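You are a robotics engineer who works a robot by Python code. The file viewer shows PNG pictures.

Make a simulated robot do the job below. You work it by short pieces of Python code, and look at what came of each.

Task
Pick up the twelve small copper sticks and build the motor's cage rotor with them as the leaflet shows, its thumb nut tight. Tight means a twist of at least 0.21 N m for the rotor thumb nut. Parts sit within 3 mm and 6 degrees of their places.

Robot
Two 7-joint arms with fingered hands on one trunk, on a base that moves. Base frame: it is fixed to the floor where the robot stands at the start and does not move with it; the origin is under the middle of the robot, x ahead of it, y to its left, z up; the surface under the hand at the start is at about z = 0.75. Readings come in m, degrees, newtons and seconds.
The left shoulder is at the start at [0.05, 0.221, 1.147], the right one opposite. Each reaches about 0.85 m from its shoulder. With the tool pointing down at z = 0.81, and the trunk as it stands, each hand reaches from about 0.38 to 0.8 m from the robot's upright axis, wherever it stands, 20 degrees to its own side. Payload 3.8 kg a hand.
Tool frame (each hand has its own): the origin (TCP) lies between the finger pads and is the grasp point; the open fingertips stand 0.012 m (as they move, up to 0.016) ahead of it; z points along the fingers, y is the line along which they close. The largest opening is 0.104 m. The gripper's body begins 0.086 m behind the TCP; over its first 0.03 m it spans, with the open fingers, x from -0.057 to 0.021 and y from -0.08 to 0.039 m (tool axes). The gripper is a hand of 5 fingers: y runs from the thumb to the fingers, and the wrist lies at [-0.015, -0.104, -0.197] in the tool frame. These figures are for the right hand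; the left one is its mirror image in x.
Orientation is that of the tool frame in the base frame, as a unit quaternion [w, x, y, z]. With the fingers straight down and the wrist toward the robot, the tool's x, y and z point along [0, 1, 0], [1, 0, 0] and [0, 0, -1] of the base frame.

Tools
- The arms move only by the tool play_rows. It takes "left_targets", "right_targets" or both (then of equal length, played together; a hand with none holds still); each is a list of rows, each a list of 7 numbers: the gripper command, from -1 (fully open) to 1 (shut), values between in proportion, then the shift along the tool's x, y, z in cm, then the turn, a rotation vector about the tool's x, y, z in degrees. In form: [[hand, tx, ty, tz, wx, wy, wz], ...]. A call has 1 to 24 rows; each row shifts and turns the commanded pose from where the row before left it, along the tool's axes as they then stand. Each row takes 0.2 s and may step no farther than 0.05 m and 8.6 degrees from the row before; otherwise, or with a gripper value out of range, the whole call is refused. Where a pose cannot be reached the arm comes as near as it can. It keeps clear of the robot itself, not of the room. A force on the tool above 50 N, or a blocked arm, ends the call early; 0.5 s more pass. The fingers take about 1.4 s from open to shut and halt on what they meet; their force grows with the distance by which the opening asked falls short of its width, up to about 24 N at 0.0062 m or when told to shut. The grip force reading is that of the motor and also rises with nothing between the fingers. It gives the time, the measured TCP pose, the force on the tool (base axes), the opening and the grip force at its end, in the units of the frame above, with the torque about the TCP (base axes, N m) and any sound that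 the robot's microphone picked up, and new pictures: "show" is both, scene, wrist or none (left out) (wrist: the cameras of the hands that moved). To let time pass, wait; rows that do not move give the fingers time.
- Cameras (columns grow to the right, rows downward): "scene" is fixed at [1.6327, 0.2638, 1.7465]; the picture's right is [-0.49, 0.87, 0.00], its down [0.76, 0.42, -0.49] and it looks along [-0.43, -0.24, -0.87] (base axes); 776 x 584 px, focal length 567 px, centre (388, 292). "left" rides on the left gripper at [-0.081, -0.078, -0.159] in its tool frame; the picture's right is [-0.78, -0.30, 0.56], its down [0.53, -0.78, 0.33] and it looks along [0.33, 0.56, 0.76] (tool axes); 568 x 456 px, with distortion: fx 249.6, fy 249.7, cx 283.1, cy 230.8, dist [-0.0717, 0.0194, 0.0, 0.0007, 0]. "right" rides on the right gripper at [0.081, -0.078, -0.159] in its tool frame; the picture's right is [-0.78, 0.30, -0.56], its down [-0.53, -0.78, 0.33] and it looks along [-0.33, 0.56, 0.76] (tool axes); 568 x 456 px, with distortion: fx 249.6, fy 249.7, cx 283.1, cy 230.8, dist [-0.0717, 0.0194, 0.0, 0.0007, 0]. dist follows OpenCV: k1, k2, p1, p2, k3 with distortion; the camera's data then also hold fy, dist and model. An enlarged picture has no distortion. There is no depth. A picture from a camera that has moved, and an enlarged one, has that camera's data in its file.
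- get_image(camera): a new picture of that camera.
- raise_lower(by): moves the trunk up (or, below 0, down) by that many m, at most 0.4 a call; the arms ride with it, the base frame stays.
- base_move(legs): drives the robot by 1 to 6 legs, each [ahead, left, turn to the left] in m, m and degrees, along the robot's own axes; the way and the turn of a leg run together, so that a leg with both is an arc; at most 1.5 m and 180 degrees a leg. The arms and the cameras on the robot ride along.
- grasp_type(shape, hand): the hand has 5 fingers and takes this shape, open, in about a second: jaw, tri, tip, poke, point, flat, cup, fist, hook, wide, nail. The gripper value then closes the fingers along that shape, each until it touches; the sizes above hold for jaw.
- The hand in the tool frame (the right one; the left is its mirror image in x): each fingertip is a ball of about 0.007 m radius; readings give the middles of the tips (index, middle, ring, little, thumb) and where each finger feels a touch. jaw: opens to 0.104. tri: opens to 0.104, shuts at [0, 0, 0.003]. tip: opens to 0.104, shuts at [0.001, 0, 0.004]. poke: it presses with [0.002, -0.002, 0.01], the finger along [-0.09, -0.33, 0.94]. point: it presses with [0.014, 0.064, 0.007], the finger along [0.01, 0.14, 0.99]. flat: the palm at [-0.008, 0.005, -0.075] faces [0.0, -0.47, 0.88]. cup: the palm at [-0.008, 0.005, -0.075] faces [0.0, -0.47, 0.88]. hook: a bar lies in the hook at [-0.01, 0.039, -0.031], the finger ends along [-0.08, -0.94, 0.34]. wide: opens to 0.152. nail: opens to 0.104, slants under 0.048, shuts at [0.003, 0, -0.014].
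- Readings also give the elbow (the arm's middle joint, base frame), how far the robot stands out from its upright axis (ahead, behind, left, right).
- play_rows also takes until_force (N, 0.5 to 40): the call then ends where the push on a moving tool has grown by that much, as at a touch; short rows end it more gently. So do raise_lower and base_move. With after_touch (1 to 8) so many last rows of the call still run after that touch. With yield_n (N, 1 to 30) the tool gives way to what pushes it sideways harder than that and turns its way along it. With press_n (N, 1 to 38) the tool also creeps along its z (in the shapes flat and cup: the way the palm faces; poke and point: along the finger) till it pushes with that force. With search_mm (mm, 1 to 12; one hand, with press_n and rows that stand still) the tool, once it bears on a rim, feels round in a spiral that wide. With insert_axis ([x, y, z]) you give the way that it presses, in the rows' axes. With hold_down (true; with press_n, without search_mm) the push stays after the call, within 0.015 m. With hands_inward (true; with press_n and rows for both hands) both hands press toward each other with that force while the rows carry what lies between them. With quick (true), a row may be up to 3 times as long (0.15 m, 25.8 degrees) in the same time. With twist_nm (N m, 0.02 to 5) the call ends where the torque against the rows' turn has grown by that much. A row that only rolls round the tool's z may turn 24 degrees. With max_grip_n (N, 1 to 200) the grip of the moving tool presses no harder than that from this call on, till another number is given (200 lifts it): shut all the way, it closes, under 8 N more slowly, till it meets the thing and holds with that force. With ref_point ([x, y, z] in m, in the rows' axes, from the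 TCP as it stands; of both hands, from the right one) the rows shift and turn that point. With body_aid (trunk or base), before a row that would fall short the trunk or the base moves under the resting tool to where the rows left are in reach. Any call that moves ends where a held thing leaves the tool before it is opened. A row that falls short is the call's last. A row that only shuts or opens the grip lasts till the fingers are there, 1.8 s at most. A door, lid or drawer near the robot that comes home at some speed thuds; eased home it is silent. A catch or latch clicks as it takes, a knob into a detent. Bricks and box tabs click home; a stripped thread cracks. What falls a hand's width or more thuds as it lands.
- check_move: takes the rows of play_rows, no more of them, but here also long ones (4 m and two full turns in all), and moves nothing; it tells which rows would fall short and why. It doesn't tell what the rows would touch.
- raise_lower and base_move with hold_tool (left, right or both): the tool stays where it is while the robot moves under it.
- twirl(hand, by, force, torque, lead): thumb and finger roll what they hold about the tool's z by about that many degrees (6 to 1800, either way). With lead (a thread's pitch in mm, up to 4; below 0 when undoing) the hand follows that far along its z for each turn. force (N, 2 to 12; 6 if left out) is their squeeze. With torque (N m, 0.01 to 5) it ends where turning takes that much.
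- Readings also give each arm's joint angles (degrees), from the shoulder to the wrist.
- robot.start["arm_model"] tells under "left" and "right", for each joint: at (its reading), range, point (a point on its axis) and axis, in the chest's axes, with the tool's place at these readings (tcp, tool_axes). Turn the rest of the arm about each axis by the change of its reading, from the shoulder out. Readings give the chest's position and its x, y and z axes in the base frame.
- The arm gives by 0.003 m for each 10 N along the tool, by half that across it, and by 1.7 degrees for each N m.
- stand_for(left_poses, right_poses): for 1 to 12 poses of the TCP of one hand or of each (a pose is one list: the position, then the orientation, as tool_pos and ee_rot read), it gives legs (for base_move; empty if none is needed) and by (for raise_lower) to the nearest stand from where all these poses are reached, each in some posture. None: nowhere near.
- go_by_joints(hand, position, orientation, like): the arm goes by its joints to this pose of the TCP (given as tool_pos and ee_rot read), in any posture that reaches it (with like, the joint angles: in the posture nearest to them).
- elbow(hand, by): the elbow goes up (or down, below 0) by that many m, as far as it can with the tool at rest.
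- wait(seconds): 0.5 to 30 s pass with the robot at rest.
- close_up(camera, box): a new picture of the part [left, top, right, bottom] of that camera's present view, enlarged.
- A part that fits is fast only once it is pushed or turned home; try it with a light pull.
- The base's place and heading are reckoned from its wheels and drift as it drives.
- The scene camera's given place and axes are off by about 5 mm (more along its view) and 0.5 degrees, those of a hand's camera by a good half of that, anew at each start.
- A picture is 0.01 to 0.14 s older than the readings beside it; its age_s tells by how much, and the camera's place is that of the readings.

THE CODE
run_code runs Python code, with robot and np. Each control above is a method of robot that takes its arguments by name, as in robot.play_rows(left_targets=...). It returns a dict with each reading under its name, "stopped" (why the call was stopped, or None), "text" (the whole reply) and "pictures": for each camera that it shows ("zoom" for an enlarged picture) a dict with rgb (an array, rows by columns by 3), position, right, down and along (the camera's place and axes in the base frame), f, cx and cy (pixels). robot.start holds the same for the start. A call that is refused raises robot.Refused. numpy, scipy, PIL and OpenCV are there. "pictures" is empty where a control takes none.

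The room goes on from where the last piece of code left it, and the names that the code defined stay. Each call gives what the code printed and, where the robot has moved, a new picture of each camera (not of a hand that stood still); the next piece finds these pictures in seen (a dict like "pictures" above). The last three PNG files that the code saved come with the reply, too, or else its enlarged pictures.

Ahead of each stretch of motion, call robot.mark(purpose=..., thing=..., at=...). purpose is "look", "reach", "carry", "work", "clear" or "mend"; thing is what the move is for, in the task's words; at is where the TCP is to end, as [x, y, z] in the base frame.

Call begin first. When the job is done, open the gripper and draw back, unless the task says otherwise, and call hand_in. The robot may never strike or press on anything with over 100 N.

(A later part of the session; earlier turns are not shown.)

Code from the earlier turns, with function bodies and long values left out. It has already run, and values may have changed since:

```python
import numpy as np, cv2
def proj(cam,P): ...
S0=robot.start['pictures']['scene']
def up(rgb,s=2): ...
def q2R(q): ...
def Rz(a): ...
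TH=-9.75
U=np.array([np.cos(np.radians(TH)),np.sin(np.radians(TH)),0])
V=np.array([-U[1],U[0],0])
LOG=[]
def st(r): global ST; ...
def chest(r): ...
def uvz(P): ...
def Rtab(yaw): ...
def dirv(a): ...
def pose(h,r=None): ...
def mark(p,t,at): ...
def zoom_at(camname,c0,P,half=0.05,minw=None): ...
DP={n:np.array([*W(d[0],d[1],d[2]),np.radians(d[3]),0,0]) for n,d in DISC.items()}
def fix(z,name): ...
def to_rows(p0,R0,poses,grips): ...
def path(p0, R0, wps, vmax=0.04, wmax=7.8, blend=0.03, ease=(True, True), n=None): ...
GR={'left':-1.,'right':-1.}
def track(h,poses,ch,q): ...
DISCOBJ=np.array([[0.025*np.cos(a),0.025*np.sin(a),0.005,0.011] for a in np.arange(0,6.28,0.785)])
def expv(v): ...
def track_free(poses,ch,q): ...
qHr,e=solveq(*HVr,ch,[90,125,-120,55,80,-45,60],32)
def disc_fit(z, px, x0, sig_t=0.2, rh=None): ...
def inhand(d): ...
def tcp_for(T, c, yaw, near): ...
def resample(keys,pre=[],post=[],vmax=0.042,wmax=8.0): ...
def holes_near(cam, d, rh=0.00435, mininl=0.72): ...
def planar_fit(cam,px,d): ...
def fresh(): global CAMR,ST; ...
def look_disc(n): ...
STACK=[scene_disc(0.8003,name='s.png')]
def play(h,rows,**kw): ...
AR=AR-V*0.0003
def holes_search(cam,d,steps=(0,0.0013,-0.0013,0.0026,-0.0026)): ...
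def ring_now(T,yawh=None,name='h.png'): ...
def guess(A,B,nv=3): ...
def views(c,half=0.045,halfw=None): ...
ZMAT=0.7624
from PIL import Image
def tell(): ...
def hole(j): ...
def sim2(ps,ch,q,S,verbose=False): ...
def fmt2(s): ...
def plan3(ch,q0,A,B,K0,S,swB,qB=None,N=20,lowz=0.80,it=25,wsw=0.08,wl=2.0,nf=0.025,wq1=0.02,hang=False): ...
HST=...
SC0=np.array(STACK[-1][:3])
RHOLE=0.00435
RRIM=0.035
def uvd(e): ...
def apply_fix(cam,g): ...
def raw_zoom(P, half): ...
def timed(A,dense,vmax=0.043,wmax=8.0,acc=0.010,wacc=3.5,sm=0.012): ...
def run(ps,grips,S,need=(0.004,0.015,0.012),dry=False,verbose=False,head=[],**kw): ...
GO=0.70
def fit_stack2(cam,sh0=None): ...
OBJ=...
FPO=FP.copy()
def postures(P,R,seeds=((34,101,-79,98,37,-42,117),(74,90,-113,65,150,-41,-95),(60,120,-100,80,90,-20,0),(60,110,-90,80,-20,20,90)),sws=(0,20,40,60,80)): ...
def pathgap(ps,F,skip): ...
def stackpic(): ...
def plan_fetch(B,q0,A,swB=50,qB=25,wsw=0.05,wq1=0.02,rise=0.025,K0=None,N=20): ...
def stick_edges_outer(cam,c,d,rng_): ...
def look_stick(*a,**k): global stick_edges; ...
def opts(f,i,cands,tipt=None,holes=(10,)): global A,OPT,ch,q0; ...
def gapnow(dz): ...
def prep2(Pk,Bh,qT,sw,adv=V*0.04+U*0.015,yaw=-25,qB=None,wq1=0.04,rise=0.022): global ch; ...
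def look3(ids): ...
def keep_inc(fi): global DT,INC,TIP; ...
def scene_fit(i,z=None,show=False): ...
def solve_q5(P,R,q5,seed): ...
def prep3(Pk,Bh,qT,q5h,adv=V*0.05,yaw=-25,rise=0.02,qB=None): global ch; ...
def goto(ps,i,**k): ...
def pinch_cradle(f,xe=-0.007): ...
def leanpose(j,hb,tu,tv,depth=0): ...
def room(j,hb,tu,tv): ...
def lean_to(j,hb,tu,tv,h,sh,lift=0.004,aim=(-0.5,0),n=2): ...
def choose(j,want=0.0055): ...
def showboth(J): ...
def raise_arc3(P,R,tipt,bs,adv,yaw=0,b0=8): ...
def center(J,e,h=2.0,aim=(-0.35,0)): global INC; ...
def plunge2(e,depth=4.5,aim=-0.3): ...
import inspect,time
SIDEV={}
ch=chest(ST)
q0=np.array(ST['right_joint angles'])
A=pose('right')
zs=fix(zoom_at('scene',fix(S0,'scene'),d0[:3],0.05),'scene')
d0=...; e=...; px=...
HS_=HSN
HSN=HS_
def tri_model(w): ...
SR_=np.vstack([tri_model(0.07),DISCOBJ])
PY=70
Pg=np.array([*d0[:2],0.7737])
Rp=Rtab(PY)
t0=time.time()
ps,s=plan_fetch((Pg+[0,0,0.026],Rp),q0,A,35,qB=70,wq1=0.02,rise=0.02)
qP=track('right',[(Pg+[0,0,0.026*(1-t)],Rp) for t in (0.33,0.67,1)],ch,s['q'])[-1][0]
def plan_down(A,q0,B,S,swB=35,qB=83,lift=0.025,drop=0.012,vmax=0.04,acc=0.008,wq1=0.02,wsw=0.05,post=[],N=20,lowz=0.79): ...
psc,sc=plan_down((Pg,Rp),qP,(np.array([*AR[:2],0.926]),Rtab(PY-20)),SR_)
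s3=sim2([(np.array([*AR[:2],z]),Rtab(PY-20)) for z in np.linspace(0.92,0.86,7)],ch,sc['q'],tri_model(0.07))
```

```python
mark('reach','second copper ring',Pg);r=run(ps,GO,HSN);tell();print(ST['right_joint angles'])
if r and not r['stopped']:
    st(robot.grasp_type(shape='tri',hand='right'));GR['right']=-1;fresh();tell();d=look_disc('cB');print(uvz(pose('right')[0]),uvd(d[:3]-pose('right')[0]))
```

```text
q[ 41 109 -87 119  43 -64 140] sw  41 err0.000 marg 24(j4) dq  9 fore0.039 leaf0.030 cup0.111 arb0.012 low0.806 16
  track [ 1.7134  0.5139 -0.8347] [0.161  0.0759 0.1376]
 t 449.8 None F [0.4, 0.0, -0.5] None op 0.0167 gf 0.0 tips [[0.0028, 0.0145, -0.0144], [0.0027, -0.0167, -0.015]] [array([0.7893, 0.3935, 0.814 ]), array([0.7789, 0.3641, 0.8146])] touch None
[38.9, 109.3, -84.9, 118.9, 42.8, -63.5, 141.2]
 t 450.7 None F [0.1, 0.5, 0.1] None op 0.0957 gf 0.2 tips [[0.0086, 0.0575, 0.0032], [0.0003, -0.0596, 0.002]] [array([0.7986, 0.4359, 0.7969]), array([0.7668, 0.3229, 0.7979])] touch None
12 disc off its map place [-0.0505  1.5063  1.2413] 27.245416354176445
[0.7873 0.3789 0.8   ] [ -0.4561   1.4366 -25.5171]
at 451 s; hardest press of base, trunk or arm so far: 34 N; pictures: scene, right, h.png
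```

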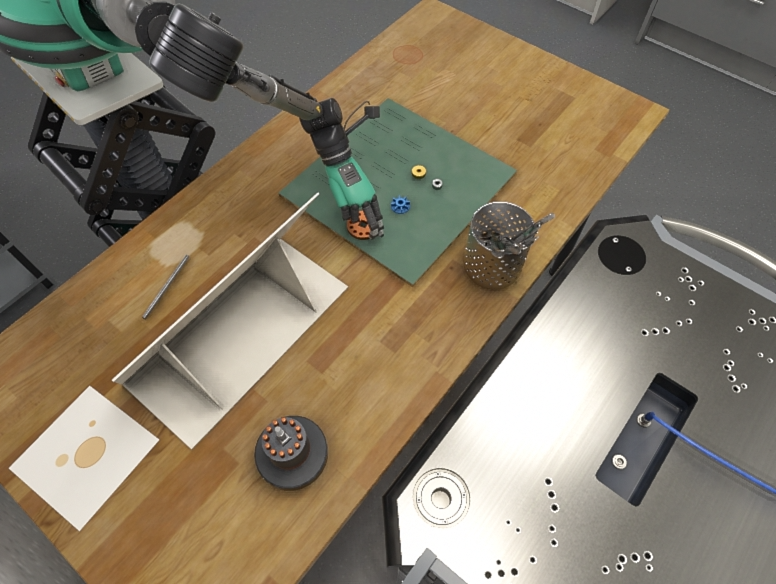

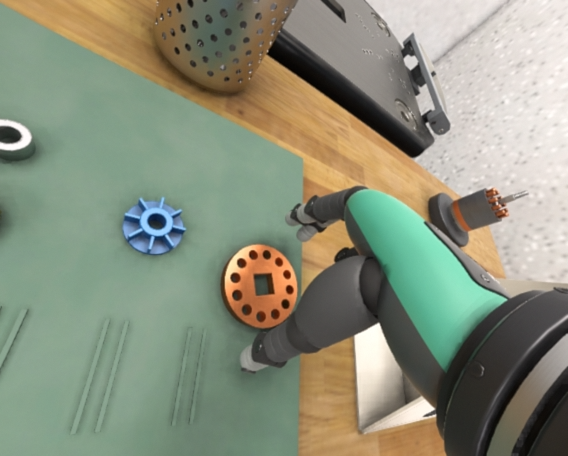

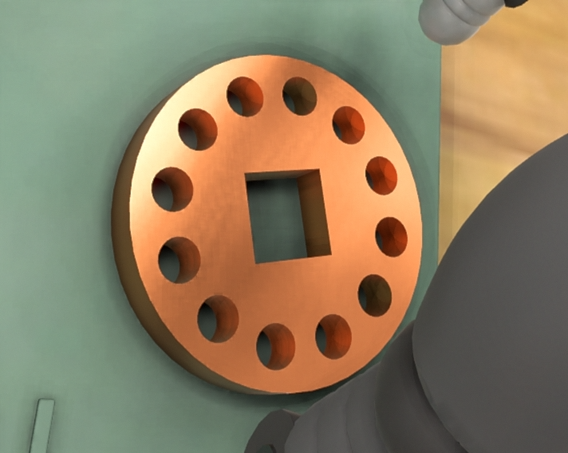

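```python
FANV=views(OBJ['fan'][0],0.035)
p,R=pose('right');Pg=np.array([d[0],d[1],p[2]-0.0252])-Rp@np.array([0,0.0005,0]);mark('reach','second copper ring',Pg)
ps=timed((p,R),[(Pg+[0,0,0.01],Rp),(Pg,Rp)],vmax=0.012,acc=0.004)
rows=to_rows(p,R,ps,np.linspace(-0.93,-0.6,len(ps)))+[[1,0,0,0,0,0,0]];print(len(rows))
play('right',rows,max_grip_n=16);tell()
def disc_in_hand(d):
    z=fix(zoom_at('right',fix(CAMR,'right'),d[:3],0.048),'right');z['position']=np.array(fix(CAMR,'right')['position']);px,v,d=holes_search(z,d)
    for it in range(2):
        d,e=disc_fit(z,px,d);px,v=holes_near(z,d)
    d,e=disc_fit(z,px,d);T=inhand(d);print(len(px),'e %.3f'%e,'in tool',(T[0]*1000).round(2),'yaw,tilt',np.degrees(d[3:]).round(2));Image.fromarray(z['rgb']).save('h.png');return T,d
T,dh=disc_in_hand(d)
```

```text
6
  track [ 2.8801  0.3714 -0.1421] [0.168  0.1929 0.199 ]
 t 453.3 None F [0.1, 0.4, -0.4] None op 0.068 gf 0.0 tips [[0.0075, 0.0409, 0.0037], [0.0001, -0.0425, 0.002]] [array([0.7945, 0.4207, 0.7714]), array([0.773 , 0.3398, 0.7731])] touch [None, [-0.008, 0.0353, 0.0035], None, None, None]
10 e 0.007 in tool [0.26 0.81 1.24] yaw,tilt [27.03  0.04  0.03]
at 453 s; hardest press of base, trunk or arm so far: 34 N; pictures: scene, right, h.png
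```

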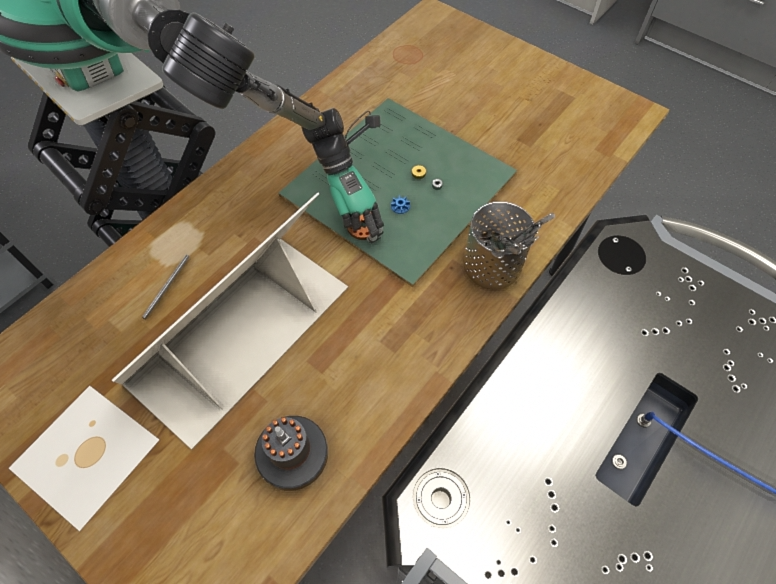

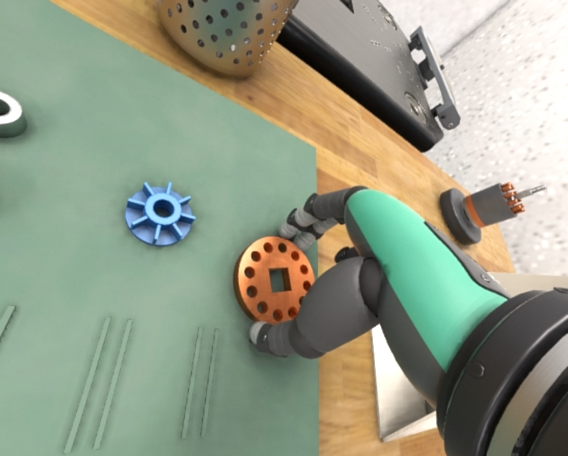

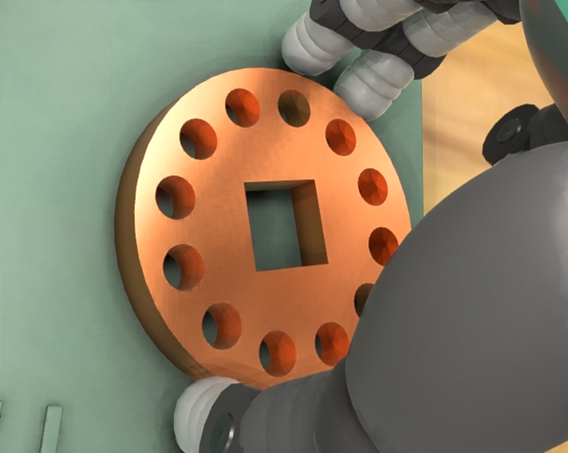

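```python
mark('reach','second copper ring',pose('right')[0]-[0,0,0.0016])
play('right',[[-0.42,0,0,0,0,0,0],[-0.42,0,0,0.10,0,0,0],[-0.42,0,0,0.07,0,0,0],[-0.42,0,0,0,0,0,0],[1,0,0,0,0,0,0],[1,0,0,0,0,0,0],[1,0,0,0,0,0,0]],max_grip_n=16);tell()
T,dh=disc_in_hand(dh);print(uvz(pose('right')[0]),ST['right_fingertips'])
```

```text
track [ 1.6385  0.4181 -0.1198] [0.24   0.2005 0.384 ]
 t 455.9 None F [0.1, 1.4, 1.0] [0.09, 0.98, 1.41] op 0.0629 gf 15.7 tips [[0.009, 0.0387, 0.0045], [-0.0004, -0.0392, 0.0032]] [array([0.791 , 0.4192, 0.7689]), array([0.7735, 0.3427, 0.7702])] touch [[0.0078, 0.0326, 0.004], [-0.0085, 0.0339, 0.0055], None, None, [0.0008, -0.0345, 0.003]]
9 e 0.006 in tool [ 0.49 -0.36 -0.25] yaw,tilt [27.23  0.01  0.08]
[0.7864 0.3797 0.7734] [[0.009, 0.0387, 0.0045], [-0.008, 0.0383, 0.0038], [-0.0257, -0.0076, -0.0605], [-0.0356, -0.0074, -0.0662], [-0.0004, -0.0392, 0.0032]]
at 456 s; hardest press of base, trunk or arm so far: 34 N; pictures: scene, right, h.png
```

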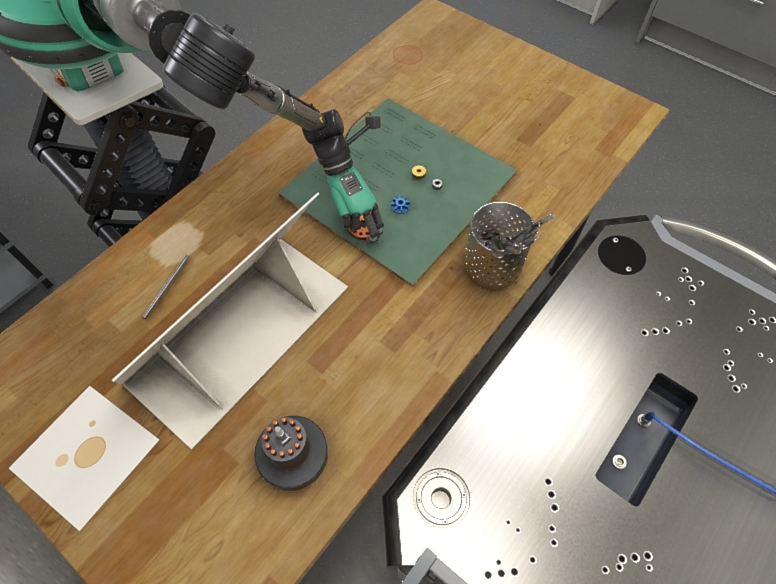

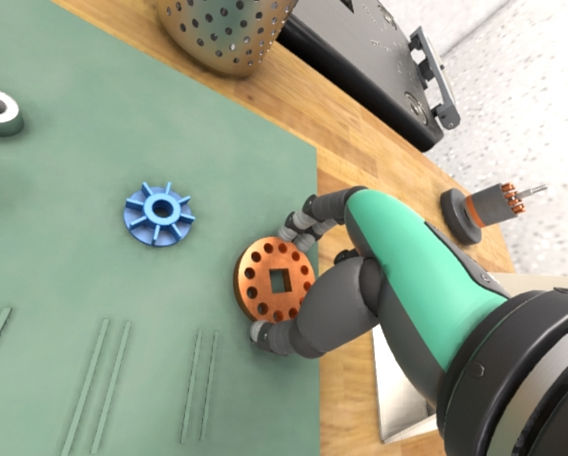

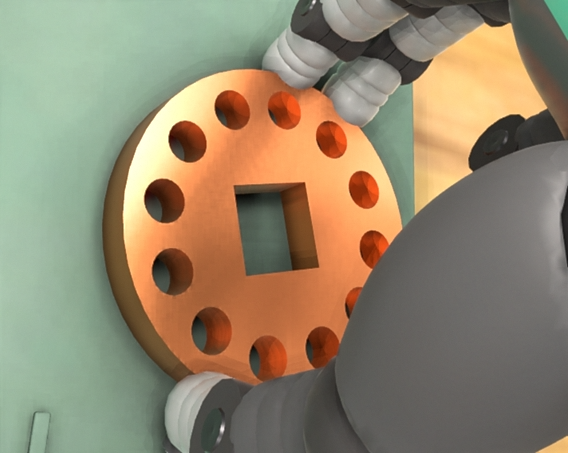

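```python
ch=chest(ST);q0=np.array(ST['right_joint angles']);A=pose('right');NEAR=50
B=tcp_for(T,np.array([*AR[:2],0.924]),82.14,NEAR)
psc,sc=plan_down(A,q0,B,SR_,vmax=0.036,acc=0.007)
if len(psc)<=24:
    mark('carry','second copper ring',[*AR[:2],0.862]);r=run(psc,1,SR_);tell();print(ST['right_joint angles']);d,ds,z=ring_now(T)
```

```text
carry q[  74  133 -122   55  103  -34   49] sw  49 err0.000 marg 12(j2) dq  7 fore0.079 leaf0.030 cup0.116 arb0.009 low0.763 21 cost 5.6 max tilt 7
q[  74  133 -122   55  103  -34   49] sw  49 err0.000 marg 12(j2) dq  7 fore0.079 leaf0.030 cup0.116 arb0.009 low0.763 21
  track [ 3.4803  1.791  -2.1844] [ 0.1657 -0.0041  0.1754]
 t 460.6 None F [1.1, 0.0, -2.2] None op 0.0611 gf 16.2 tips [[0.009, 0.0375, 0.0046], [0.0003, -0.041, 0.0026]] [array([1.2578, 0.6129, 0.9183]), array([1.2139, 0.5472, 0.9202])] touch [[0.0079, 0.0328, 0.0039], [-0.0082, 0.0328, 0.0043], None, None, [0.0003, -0.0361, 0.0031]]
[75.5, 134.3, -120.5, 55.4, 99.1, -35.2, 50.6]
wrist 9 e 0.008 [1.2398 0.578  0.9227] yaw 83.25 tilt [-0.2426 -0.2573] from axis [ 2.4147 -1.5127] in tool [ 0.3353 -0.7404  0.1387]
scene 4 e 0.12 yaw 83.24 from axis [ 0.5782 -1.4321]
at 461 s; hardest press of base, trunk or arm so far: 34 N; pictures: scene, right, h.png
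```

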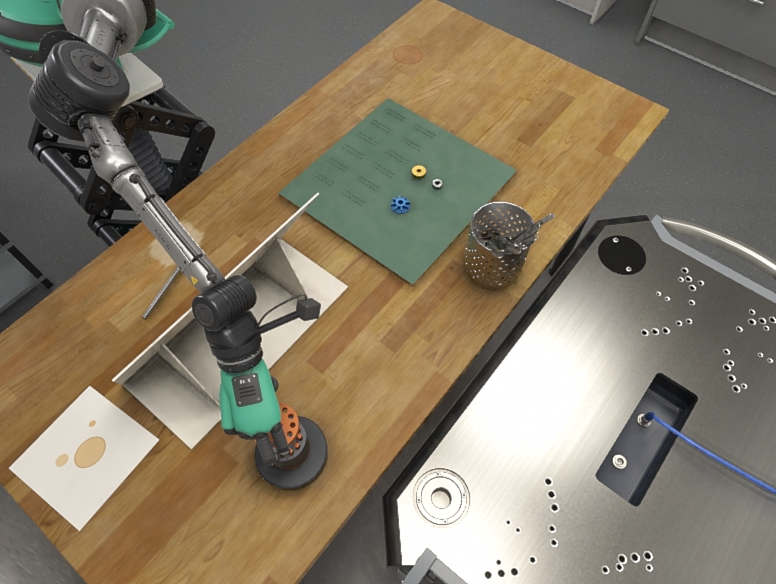

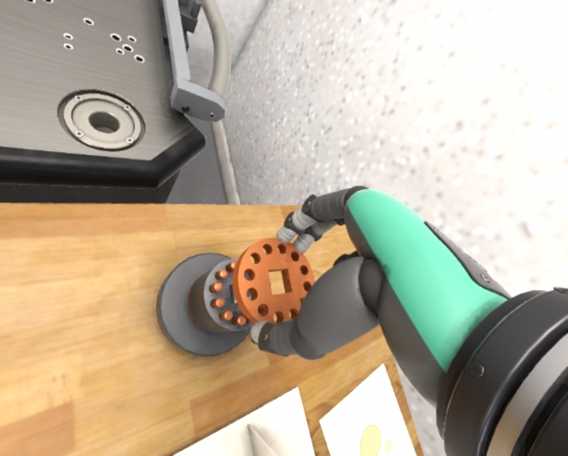

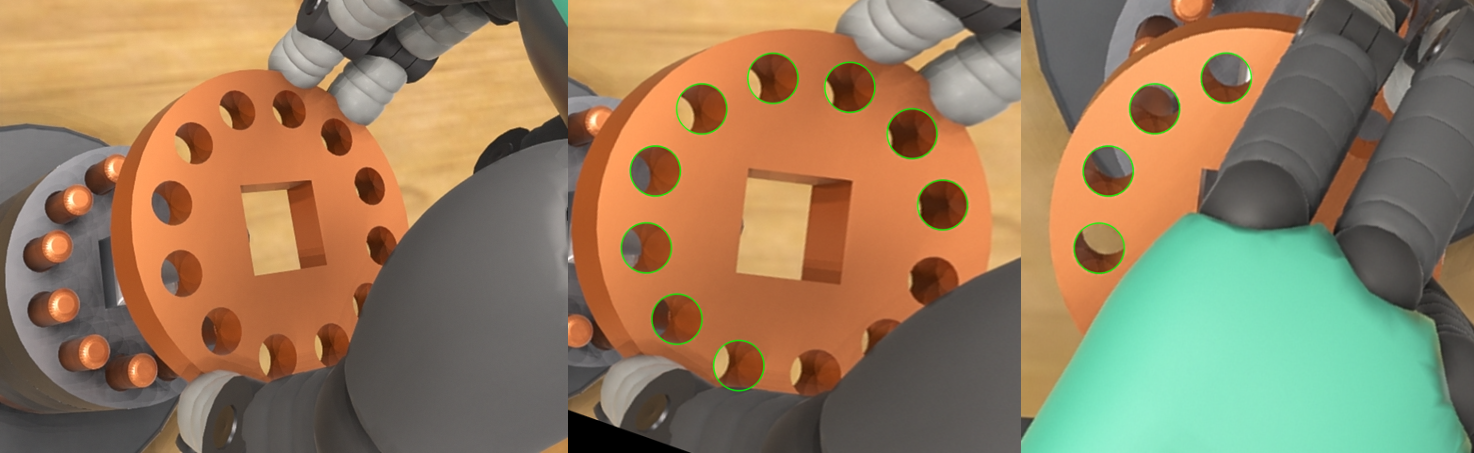

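```python
print(RHOLE,RRIM)
zst=raw_zoom(SC0+[0,0,0.0]-U*0.015,0.05);g=fit_stack2(zst,np.zeros(3));print(uvd(g['sh']),np.degrees(g['rv']),g['n'])
cm=apply_fix(zst,g);im=up(cm['rgb'],2) if False else cv2.resize(cm['rgb'],None,fx=2,fy=2,interpolation=cv2.INTER_CUBIC)
def circ(c,r,n=60): return c+np.array([dirv(a_) for a_ in np.linspace(0,360,n,endpoint=False)])*r
def dots2(im,cm,X,col,s=2,r=1):
    for q in proj(cm,X): cv2.circle(im,(int((q[0]+.5)*s*16),int((q[1]+.5)*s*16)),r*16,col,-1,cv2.LINE_AA,4)
dots2(im,cm,circ(SC0,RRIM,120),(0,255,0))
for j in range(12): dots2(im,cm,circ(hole(j)+[0,0,0.0142],0.00265,12),(0,0,255));dots2(im,cm,circ(hole(j),0.00435,20),(255,255,0))
Image.fromarray(im).save('b.png')
```

```text
0.00435 0.035
[ 0.8955 -0.873   1.1978] [ 0.0149 -0.0181 -0.005 ] [0, 46, 19]
at 461 s; hardest press of base, trunk or arm so far: 34 N; pictures: b.png
```

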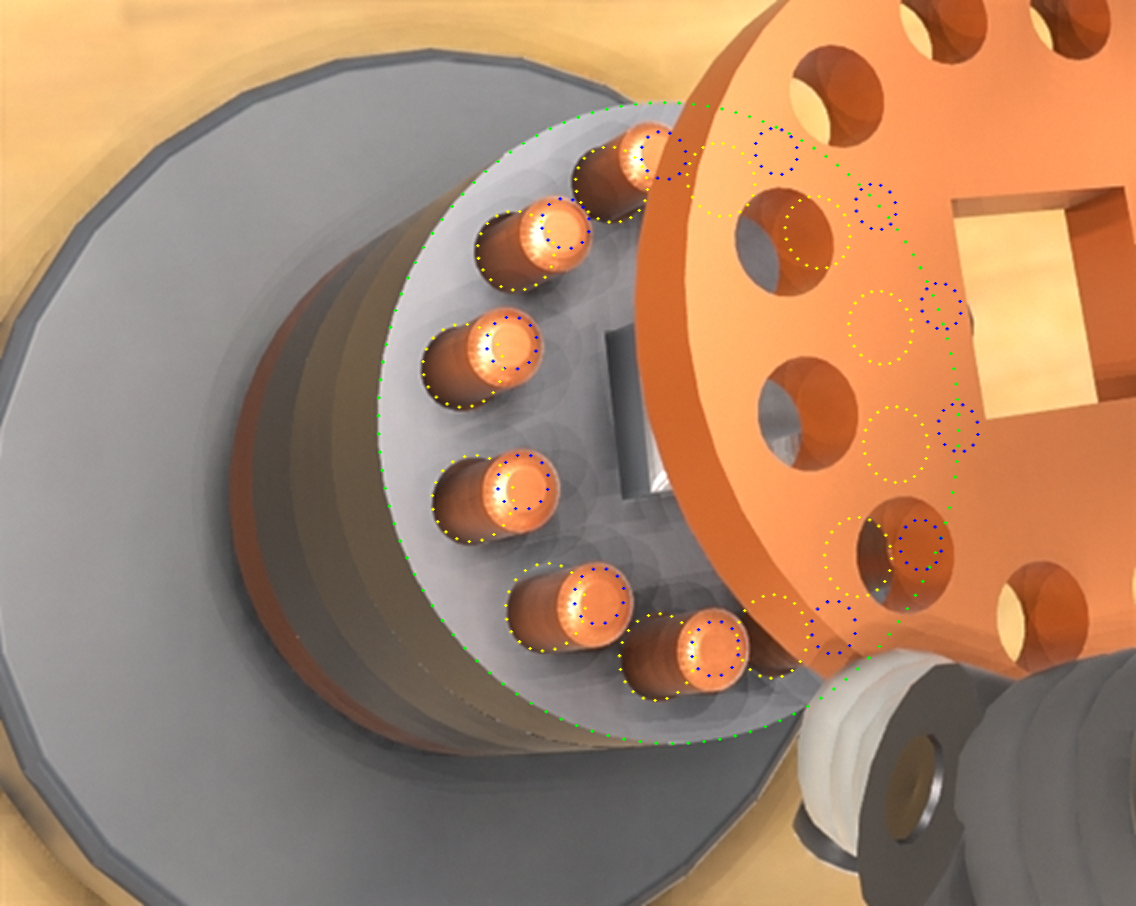

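```python
def ring_rel(T,show=True):
    d,ds,z=ring_now(T);p,R=pose('right');d=d.copy();d[:3]+=np.array(fix(CAMR,'right')['position'])-np.array(z['position'])
    zst=raw_zoom(SC0-U*0.015,0.05);g=fit_stack2(zst,np.zeros(3));cp=np.array(zst['position']);c=cp+g['sh']+expv(g['rv'])@(d[:3]-cp)
    print('  stack fit',uvd(g['sh']).round(2),g['n'],'| ring from stack (wrist)',uvd(c-SC0).round(2))
    if ds is not None:
        cs=np.array(fix(S0,'scene')['position']);cs2=cs+(ds[:3]-cs)*(c[2]-cs[2])/(ds[2]-cs[2]);print('  scene at that height',uvd(cs2-SC0).round(2))
    cm=apply_fix(zst,g);im=cv2.resize(cm['rgb'],None,fx=2,fy=2,interpolation=cv2.INTER_CUBIC);dots2(im,cm,circ(SC0,RRIM,120),(0,255,0))
    for j in range(12): dots2(im,cm,circ(hole(j),0.00435,20),(255,255,0))
    Image.fromarray(im).save('b.png');return d,c,g,ds
def move_disc(d,du,dv,dzs,dyaw,level=True):
    T=inhand(d);return [tcp_for(T,d[:3]+(U*du+V*dv+[0,0,dz])/1000,(np.degrees(d[3])-15)%90+dyaw,NEAR) for dz in dzs]
A=pose('right');wp=move_disc(d,-0.55,1.2,(-10,-45.4),-0.95);ps=timed(A,wp,vmax=0.014,wmax=3,acc=0.004,wacc=1.5)
mark('carry','second copper ring',[*AR[:2],0.862]);run(ps,1,tri_model(0.07));tell();T=inhand(d) if False else T
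d,c,g,ds=ring_rel(T)
```

```text
q[  82  131 -128   52   97  -32   54] sw  48 err0.000 marg 13(j2) dq  2 fore0.068 leaf0.062 cup0.319 arb-0.000 low0.865 7
  track [ 0.7197 -0.852  -1.3624] [0.2567 0.057  0.0253]
 t 462.4 None F [0.1, -1.1, -2.3] None op 0.0609 gf 16.2 tips [[0.009, 0.0375, 0.0046], [0.0007, -0.0399, 0.0029]] [array([1.2552, 0.611 , 0.8738]), array([1.2105, 0.5472, 0.8753])] touch [[0.0077, 0.0333, 0.0041], [-0.0082, 0.0328, 0.0039], None, None, [-0.0013, -0.0362, 0.0031]]
wrist 9 e 0.007 [1.2364 0.5766 0.8781] yaw 81.82 tilt [0.1715 0.1542] from axis [-0.9681 -2.9684] in tool [ 0.4802 -0.7167  0.1921]
scene 4 e 0.12 yaw 81.66 from axis [-0.7285 -2.1407]
  stack fit [ 3.23 -0.09  1.  ] [0, 32, 9] | ring from stack (wrist) [-0.4  -1.64 28.08]
  scene at that height [-0.44 -2.03 28.08]
at 462 s; hardest press of base, trunk or arm so far: 34 N; pictures: scene, right, h.png, b.png
```

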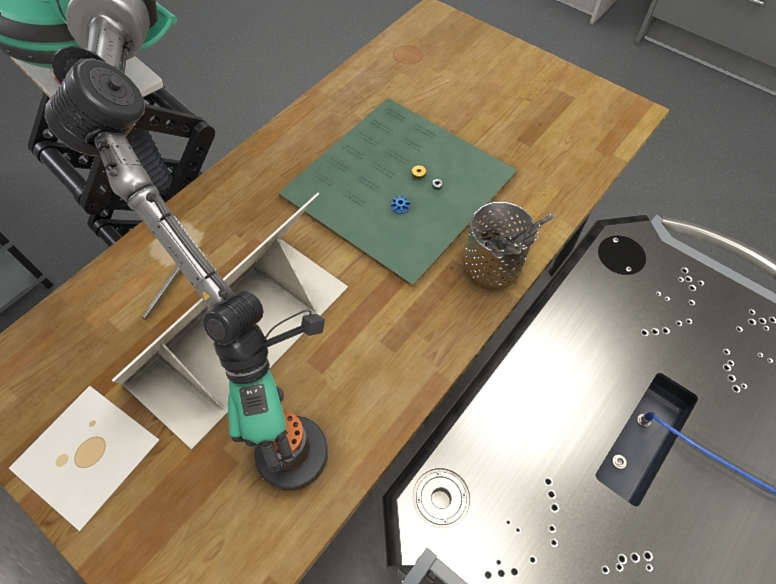

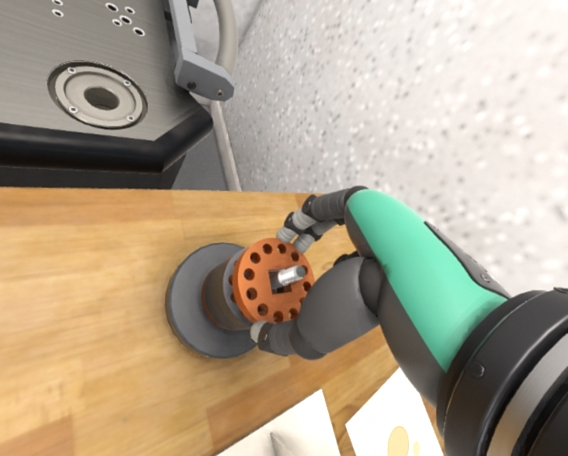

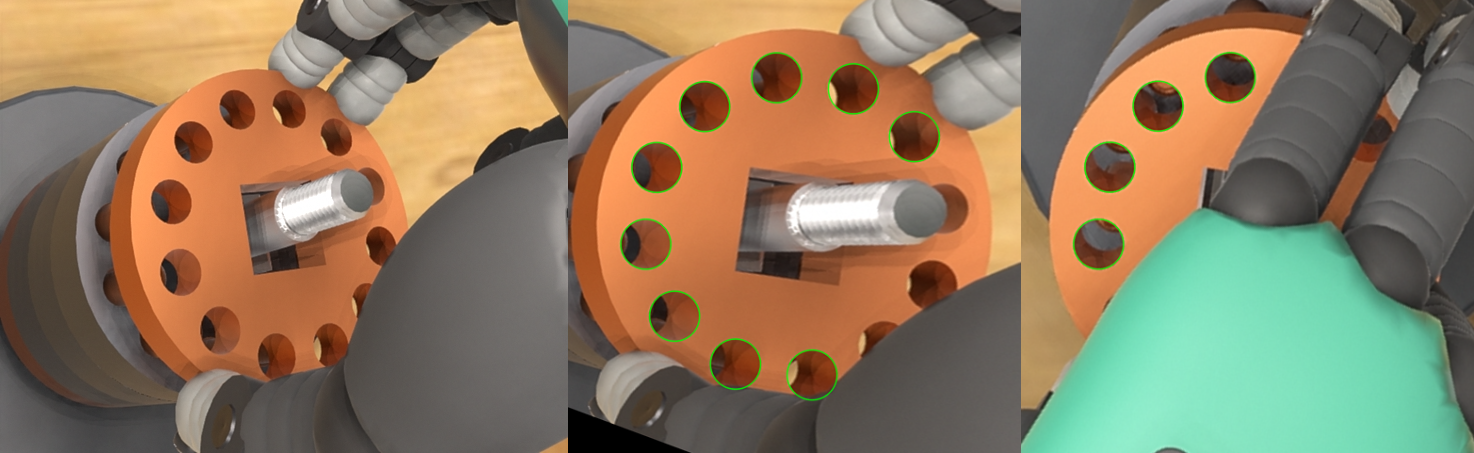

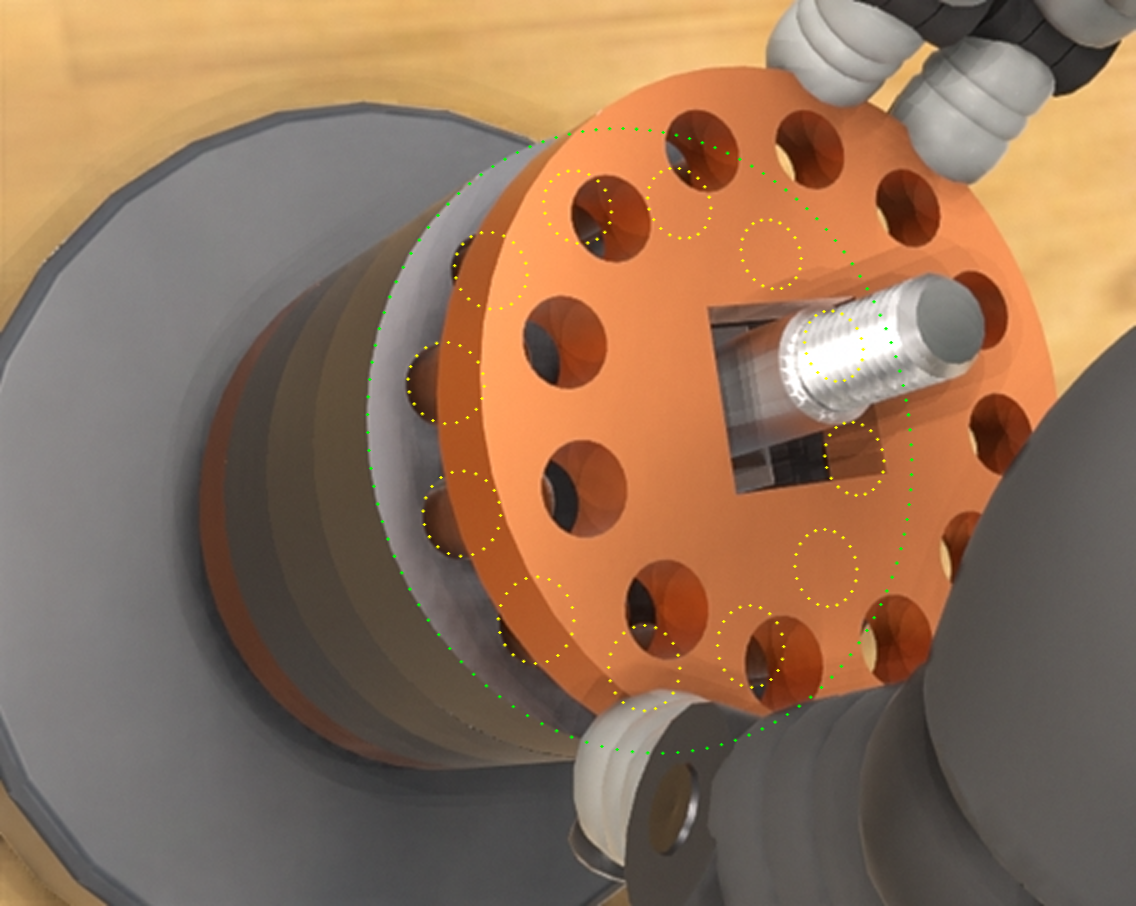

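```python
def nudge2(pts,g=1,**kw):
    # pts: cumulative (du,dv,dz in mm, yaw in degrees) for a tool that points down
    p,R=pose('right');ps=[(p+(U*a+V*b+[0,0,c_])/1000,Rz(y)@R) for a,b,c_,y in pts]
    r=play('right',to_rows(p,R,ps,[g]*len(ps)),**kw);tell();return r
mark('carry','second copper ring',[*AR[:2],0.862]);nudge2([(0.3,1.3,-0.7,0.3),(0.42,1.85,-1.4,0.45)]);d,c,g,ds=ring_rel(T)
```

```text
track [ 2.6238  1.0812 -1.3455] [0.1784 0.0083 0.0638]
 t 463.1 None F [0.5, -0.9, -3.3] None op 0.061 gf 16.2 tips [[0.009, 0.0375, 0.0046], [0.0001, -0.0416, 0.0026]] [array([1.2572, 0.6149, 0.8724]), array([1.2124, 0.5491, 0.8742])] touch [[0.0085, 0.0328, 0.0039], [-0.0079, 0.0332, 0.0038], None, None, [0.0002, -0.0364, 0.0031]]
wrist 9 e 0.006 [1.2388 0.5803 0.8767] yaw 82.31 tilt [0.0712 0.1031] from axis [1.372  0.7994] in tool [ 0.4709 -0.7112  0.1959]
scene 4 e 0.11 yaw 82.22 from axis [-0.7647  0.3959]
  stack fit [ 1.18 -1.4   0.52] [0, 31, 6] | ring from stack (wrist) [-0.29  0.67 26.08]
  scene at that height [-0.54  0.31 26.08]
at 463 s; hardest press of base, trunk or arm so far: 34 N; pictures: scene, h.png, b.png
```

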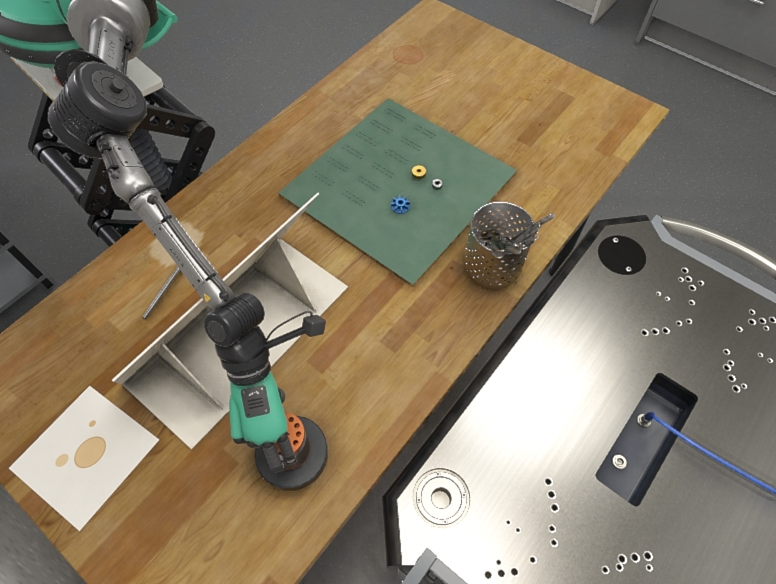

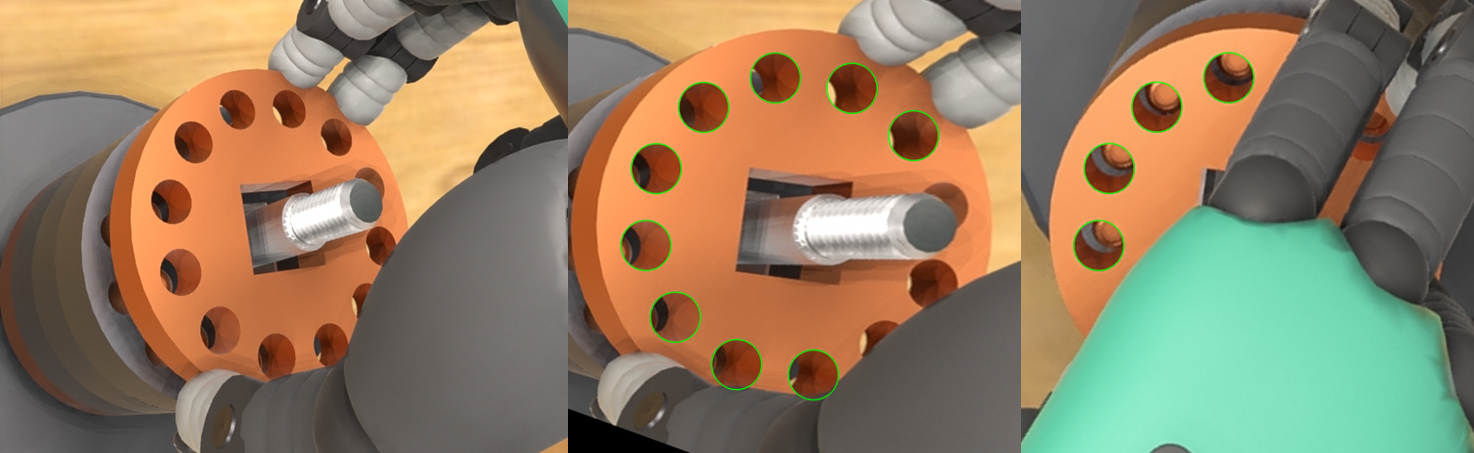

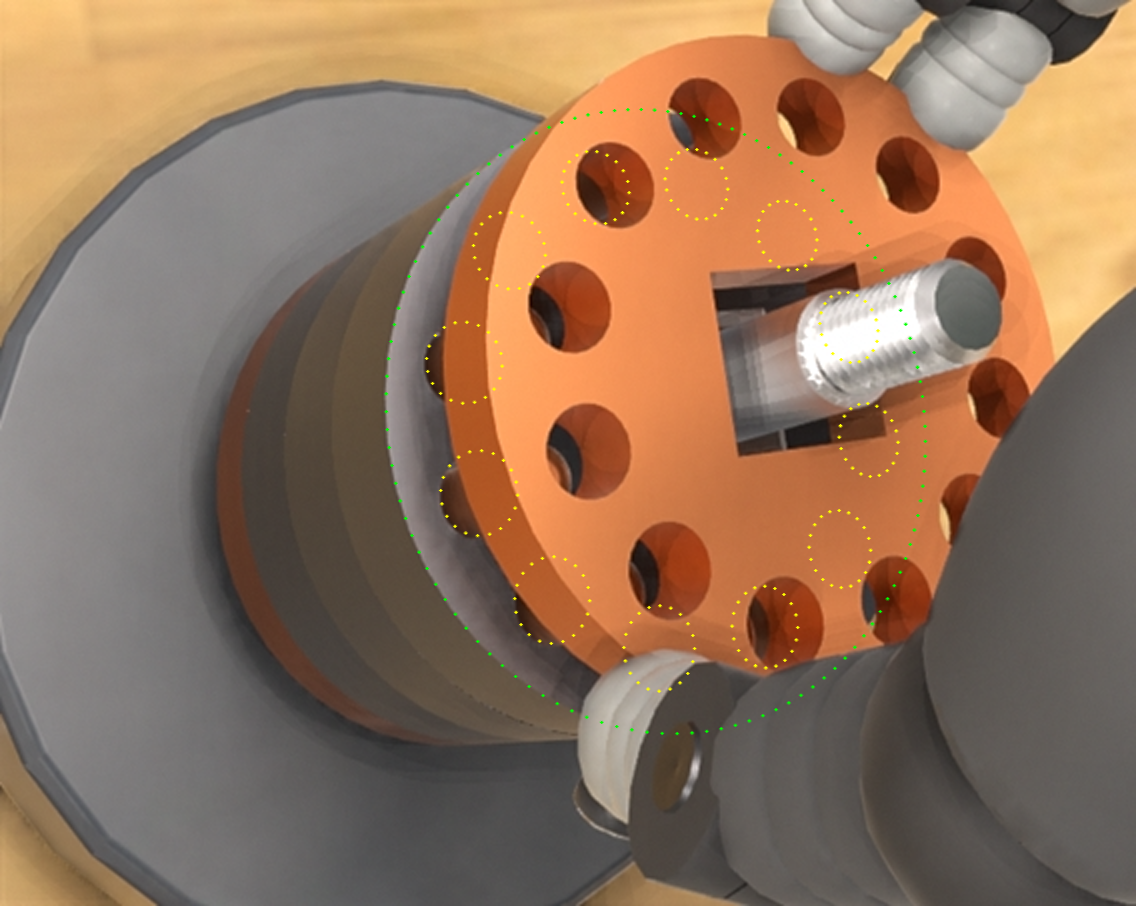

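```python
mark('carry','second copper ring',[*AR[:2],0.8605])
nudge2([(0.4,-0.5,-z_,0) for z_ in (0.7,2.0,3.8,6,8.5,11,13,14.6,15.8)],until_force=7);d,c,g,ds=ring_rel(T)
```

```text
track [0. 0. 0.] [0. 0. 0.]
 t 464.9 stopped in row 7 (right hand): the force on the tool changed by as much as was asked; the commanded pose now lies on the row's line, as far along as the tool got F [-3.0, -2.9, -0.6] None op 0.0299 gf 15.7 tips [[0.0062, 0.0152, 0.0012], [0.0009, -0.0132, -0.0005]] [array([1.2434, 0.5946, 0.8713]), array([1.2289, 0.5696, 0.873 ])] touch [None, None, None, None, [0.0002, -0.0068, 0.0004]]
   ["stopped in row 7 (right hand): the force on the tool changed by as much as was asked; the commanded pose now lies on the row's line, as far along as the tool got"]
wrist 1 e 0.000 [1.2409 0.582  0.8739] yaw 81.42 tilt [-0. -0.] from axis [3.5475 2.4314] in tool [-0.847   3.7427 -1.1116]
scene 3 e 0.39 yaw 83.16 from axis [1.6136 3.8324]
  stack fit [ 1.14 -1.4   2.21] [0, 4, 17] | ring from stack (wrist) [ 2.37  2.36 25.66]
  scene at that height [ 2.09  4.5  25.66]
at 465 s; hardest press of base, trunk or arm so far: 34 N; pictures: scene, right, h.png, b.png
```

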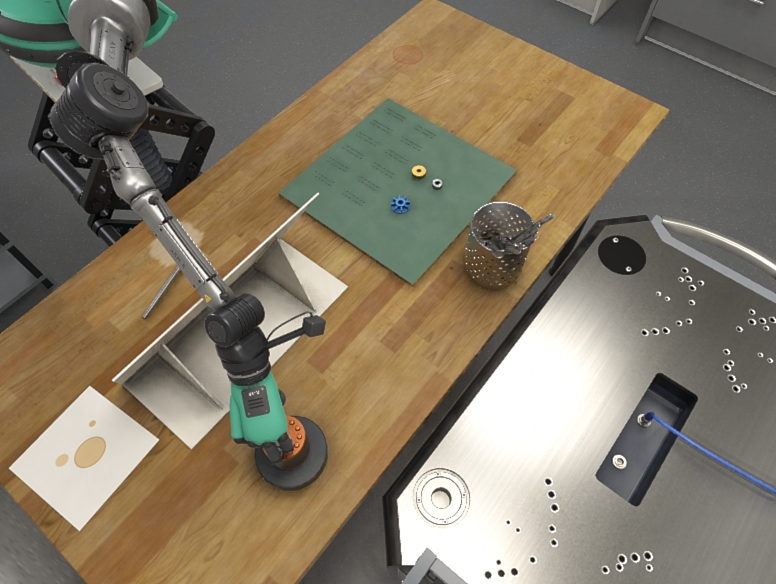

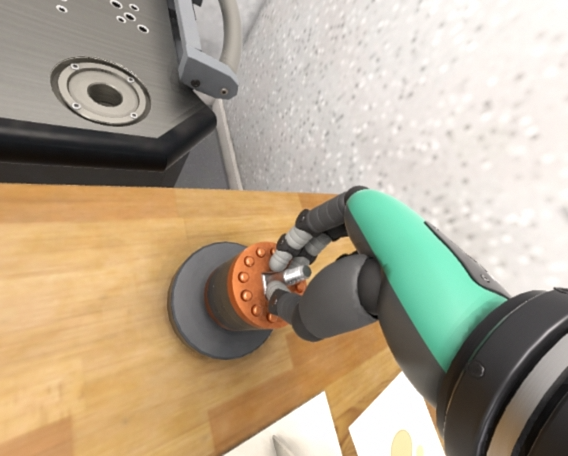

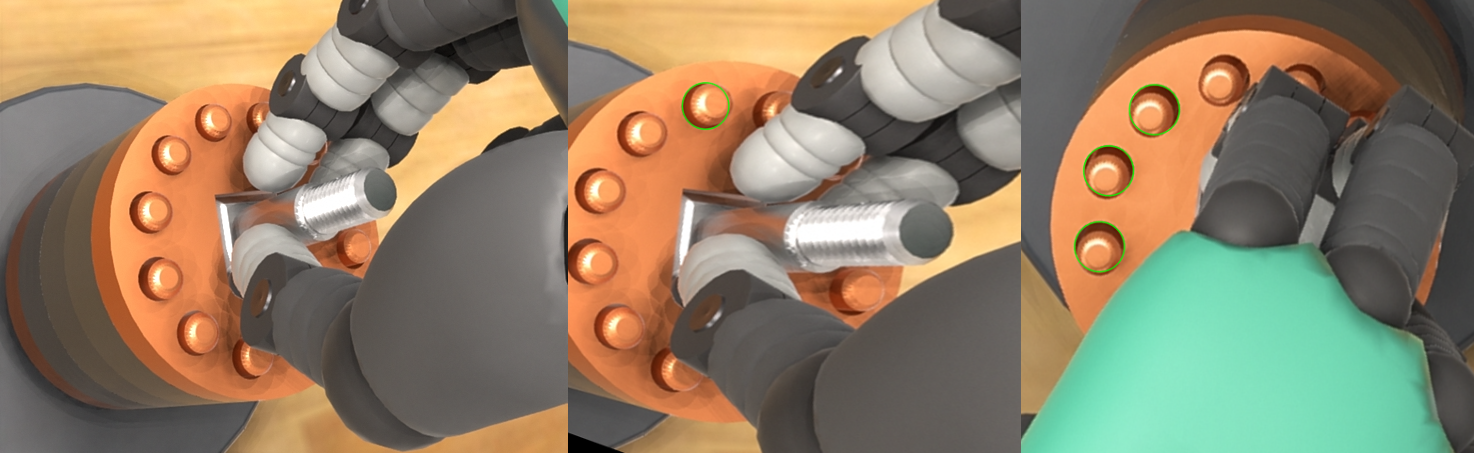

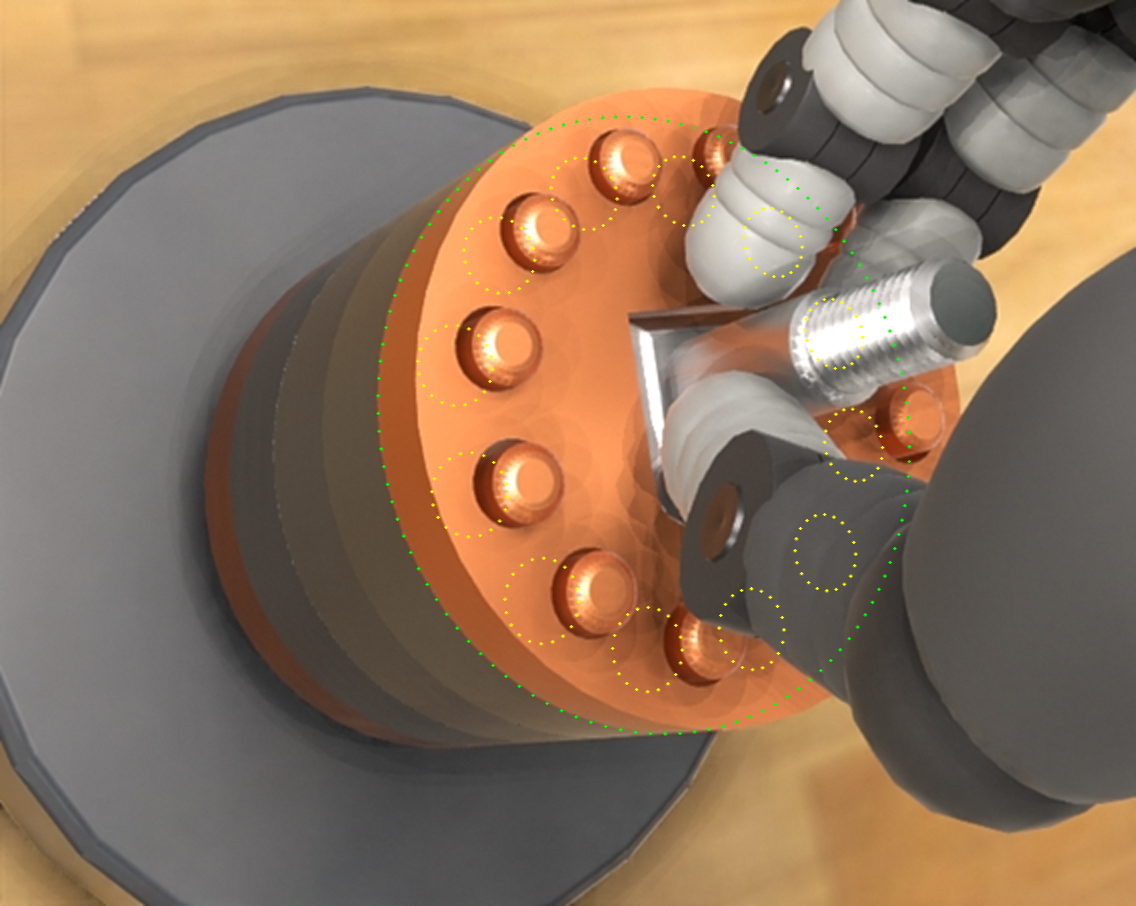

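```python
def grid(im,step=50):
    im=im.copy()
    for x in range(0,im.shape[1],step): cv2.line(im,(x,0),(x,6),(255,0,0),1);cv2.putText(im,str(x),(x+2,16),0,0.4,(255,0,0),1)
    for y in range(0,im.shape[0],step): cv2.line(im,(0,y),(6,y),(255,0,0),1);cv2.putText(im,str(y),(8,y+4),0,0.4,(255,0,0),1)
    return im
def fan_model(c,yaw,r=0.0215,td=0.003,rh=0.011,hh=0.015,hb=0.013,rb=0.021,ri=0.0063):
    X=[circ(c,r,48),circ(c+[0,0,td],r,48),circ(c+[0,0,hh],rh,36),circ(c+[0,0,hh],ri,24)]
    for k in range(8):
        e=dirv(yaw+45*k);X.append(np.array([c+e*x+[0,0,hb] for x in np.linspace(rh,rb,5)]+[c+e*rb+[0,0,z_] for z_ in np.linspace(td,hb,5)]))
    return np.vstack(X)
def overlay(cm,X,P,half,size=500,col=(255,0,0)):
    q=proj(cm,P)[0];k=cm['f']/np.linalg.norm(P-cm['position']);s=size/(2*half*k);M=np.array([[s,0,size/2-s*(q[0])],[0,s,size/2-s*(q[1])]])
    im=cv2.warpAffine(cm['rgb'],M,(size,size),flags=cv2.INTER_CUBIC)
    for x in proj(cm,X): cv2.circle(im,(int((M[0,0]*x[0]+M[0,2])*16),int((M[1,1]*x[1]+M[1,2])*16)),18,col,-1,cv2.LINE_AA,4)
    return im
cF=np.array([*OBJ['fan'][0][:2],ZMAT]);X=fan_model(cF,0)
Image.fromarray(np.hstack([overlay(cm,X,cF+[0,0,0.008],0.028) for cm in (FANV[0],FANV[1],SIDEV['fan'][1])])).save('a.png')
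```

```text
at 465 s; hardest press of base, trunk or arm so far: 34 N; pictures: a.png
```

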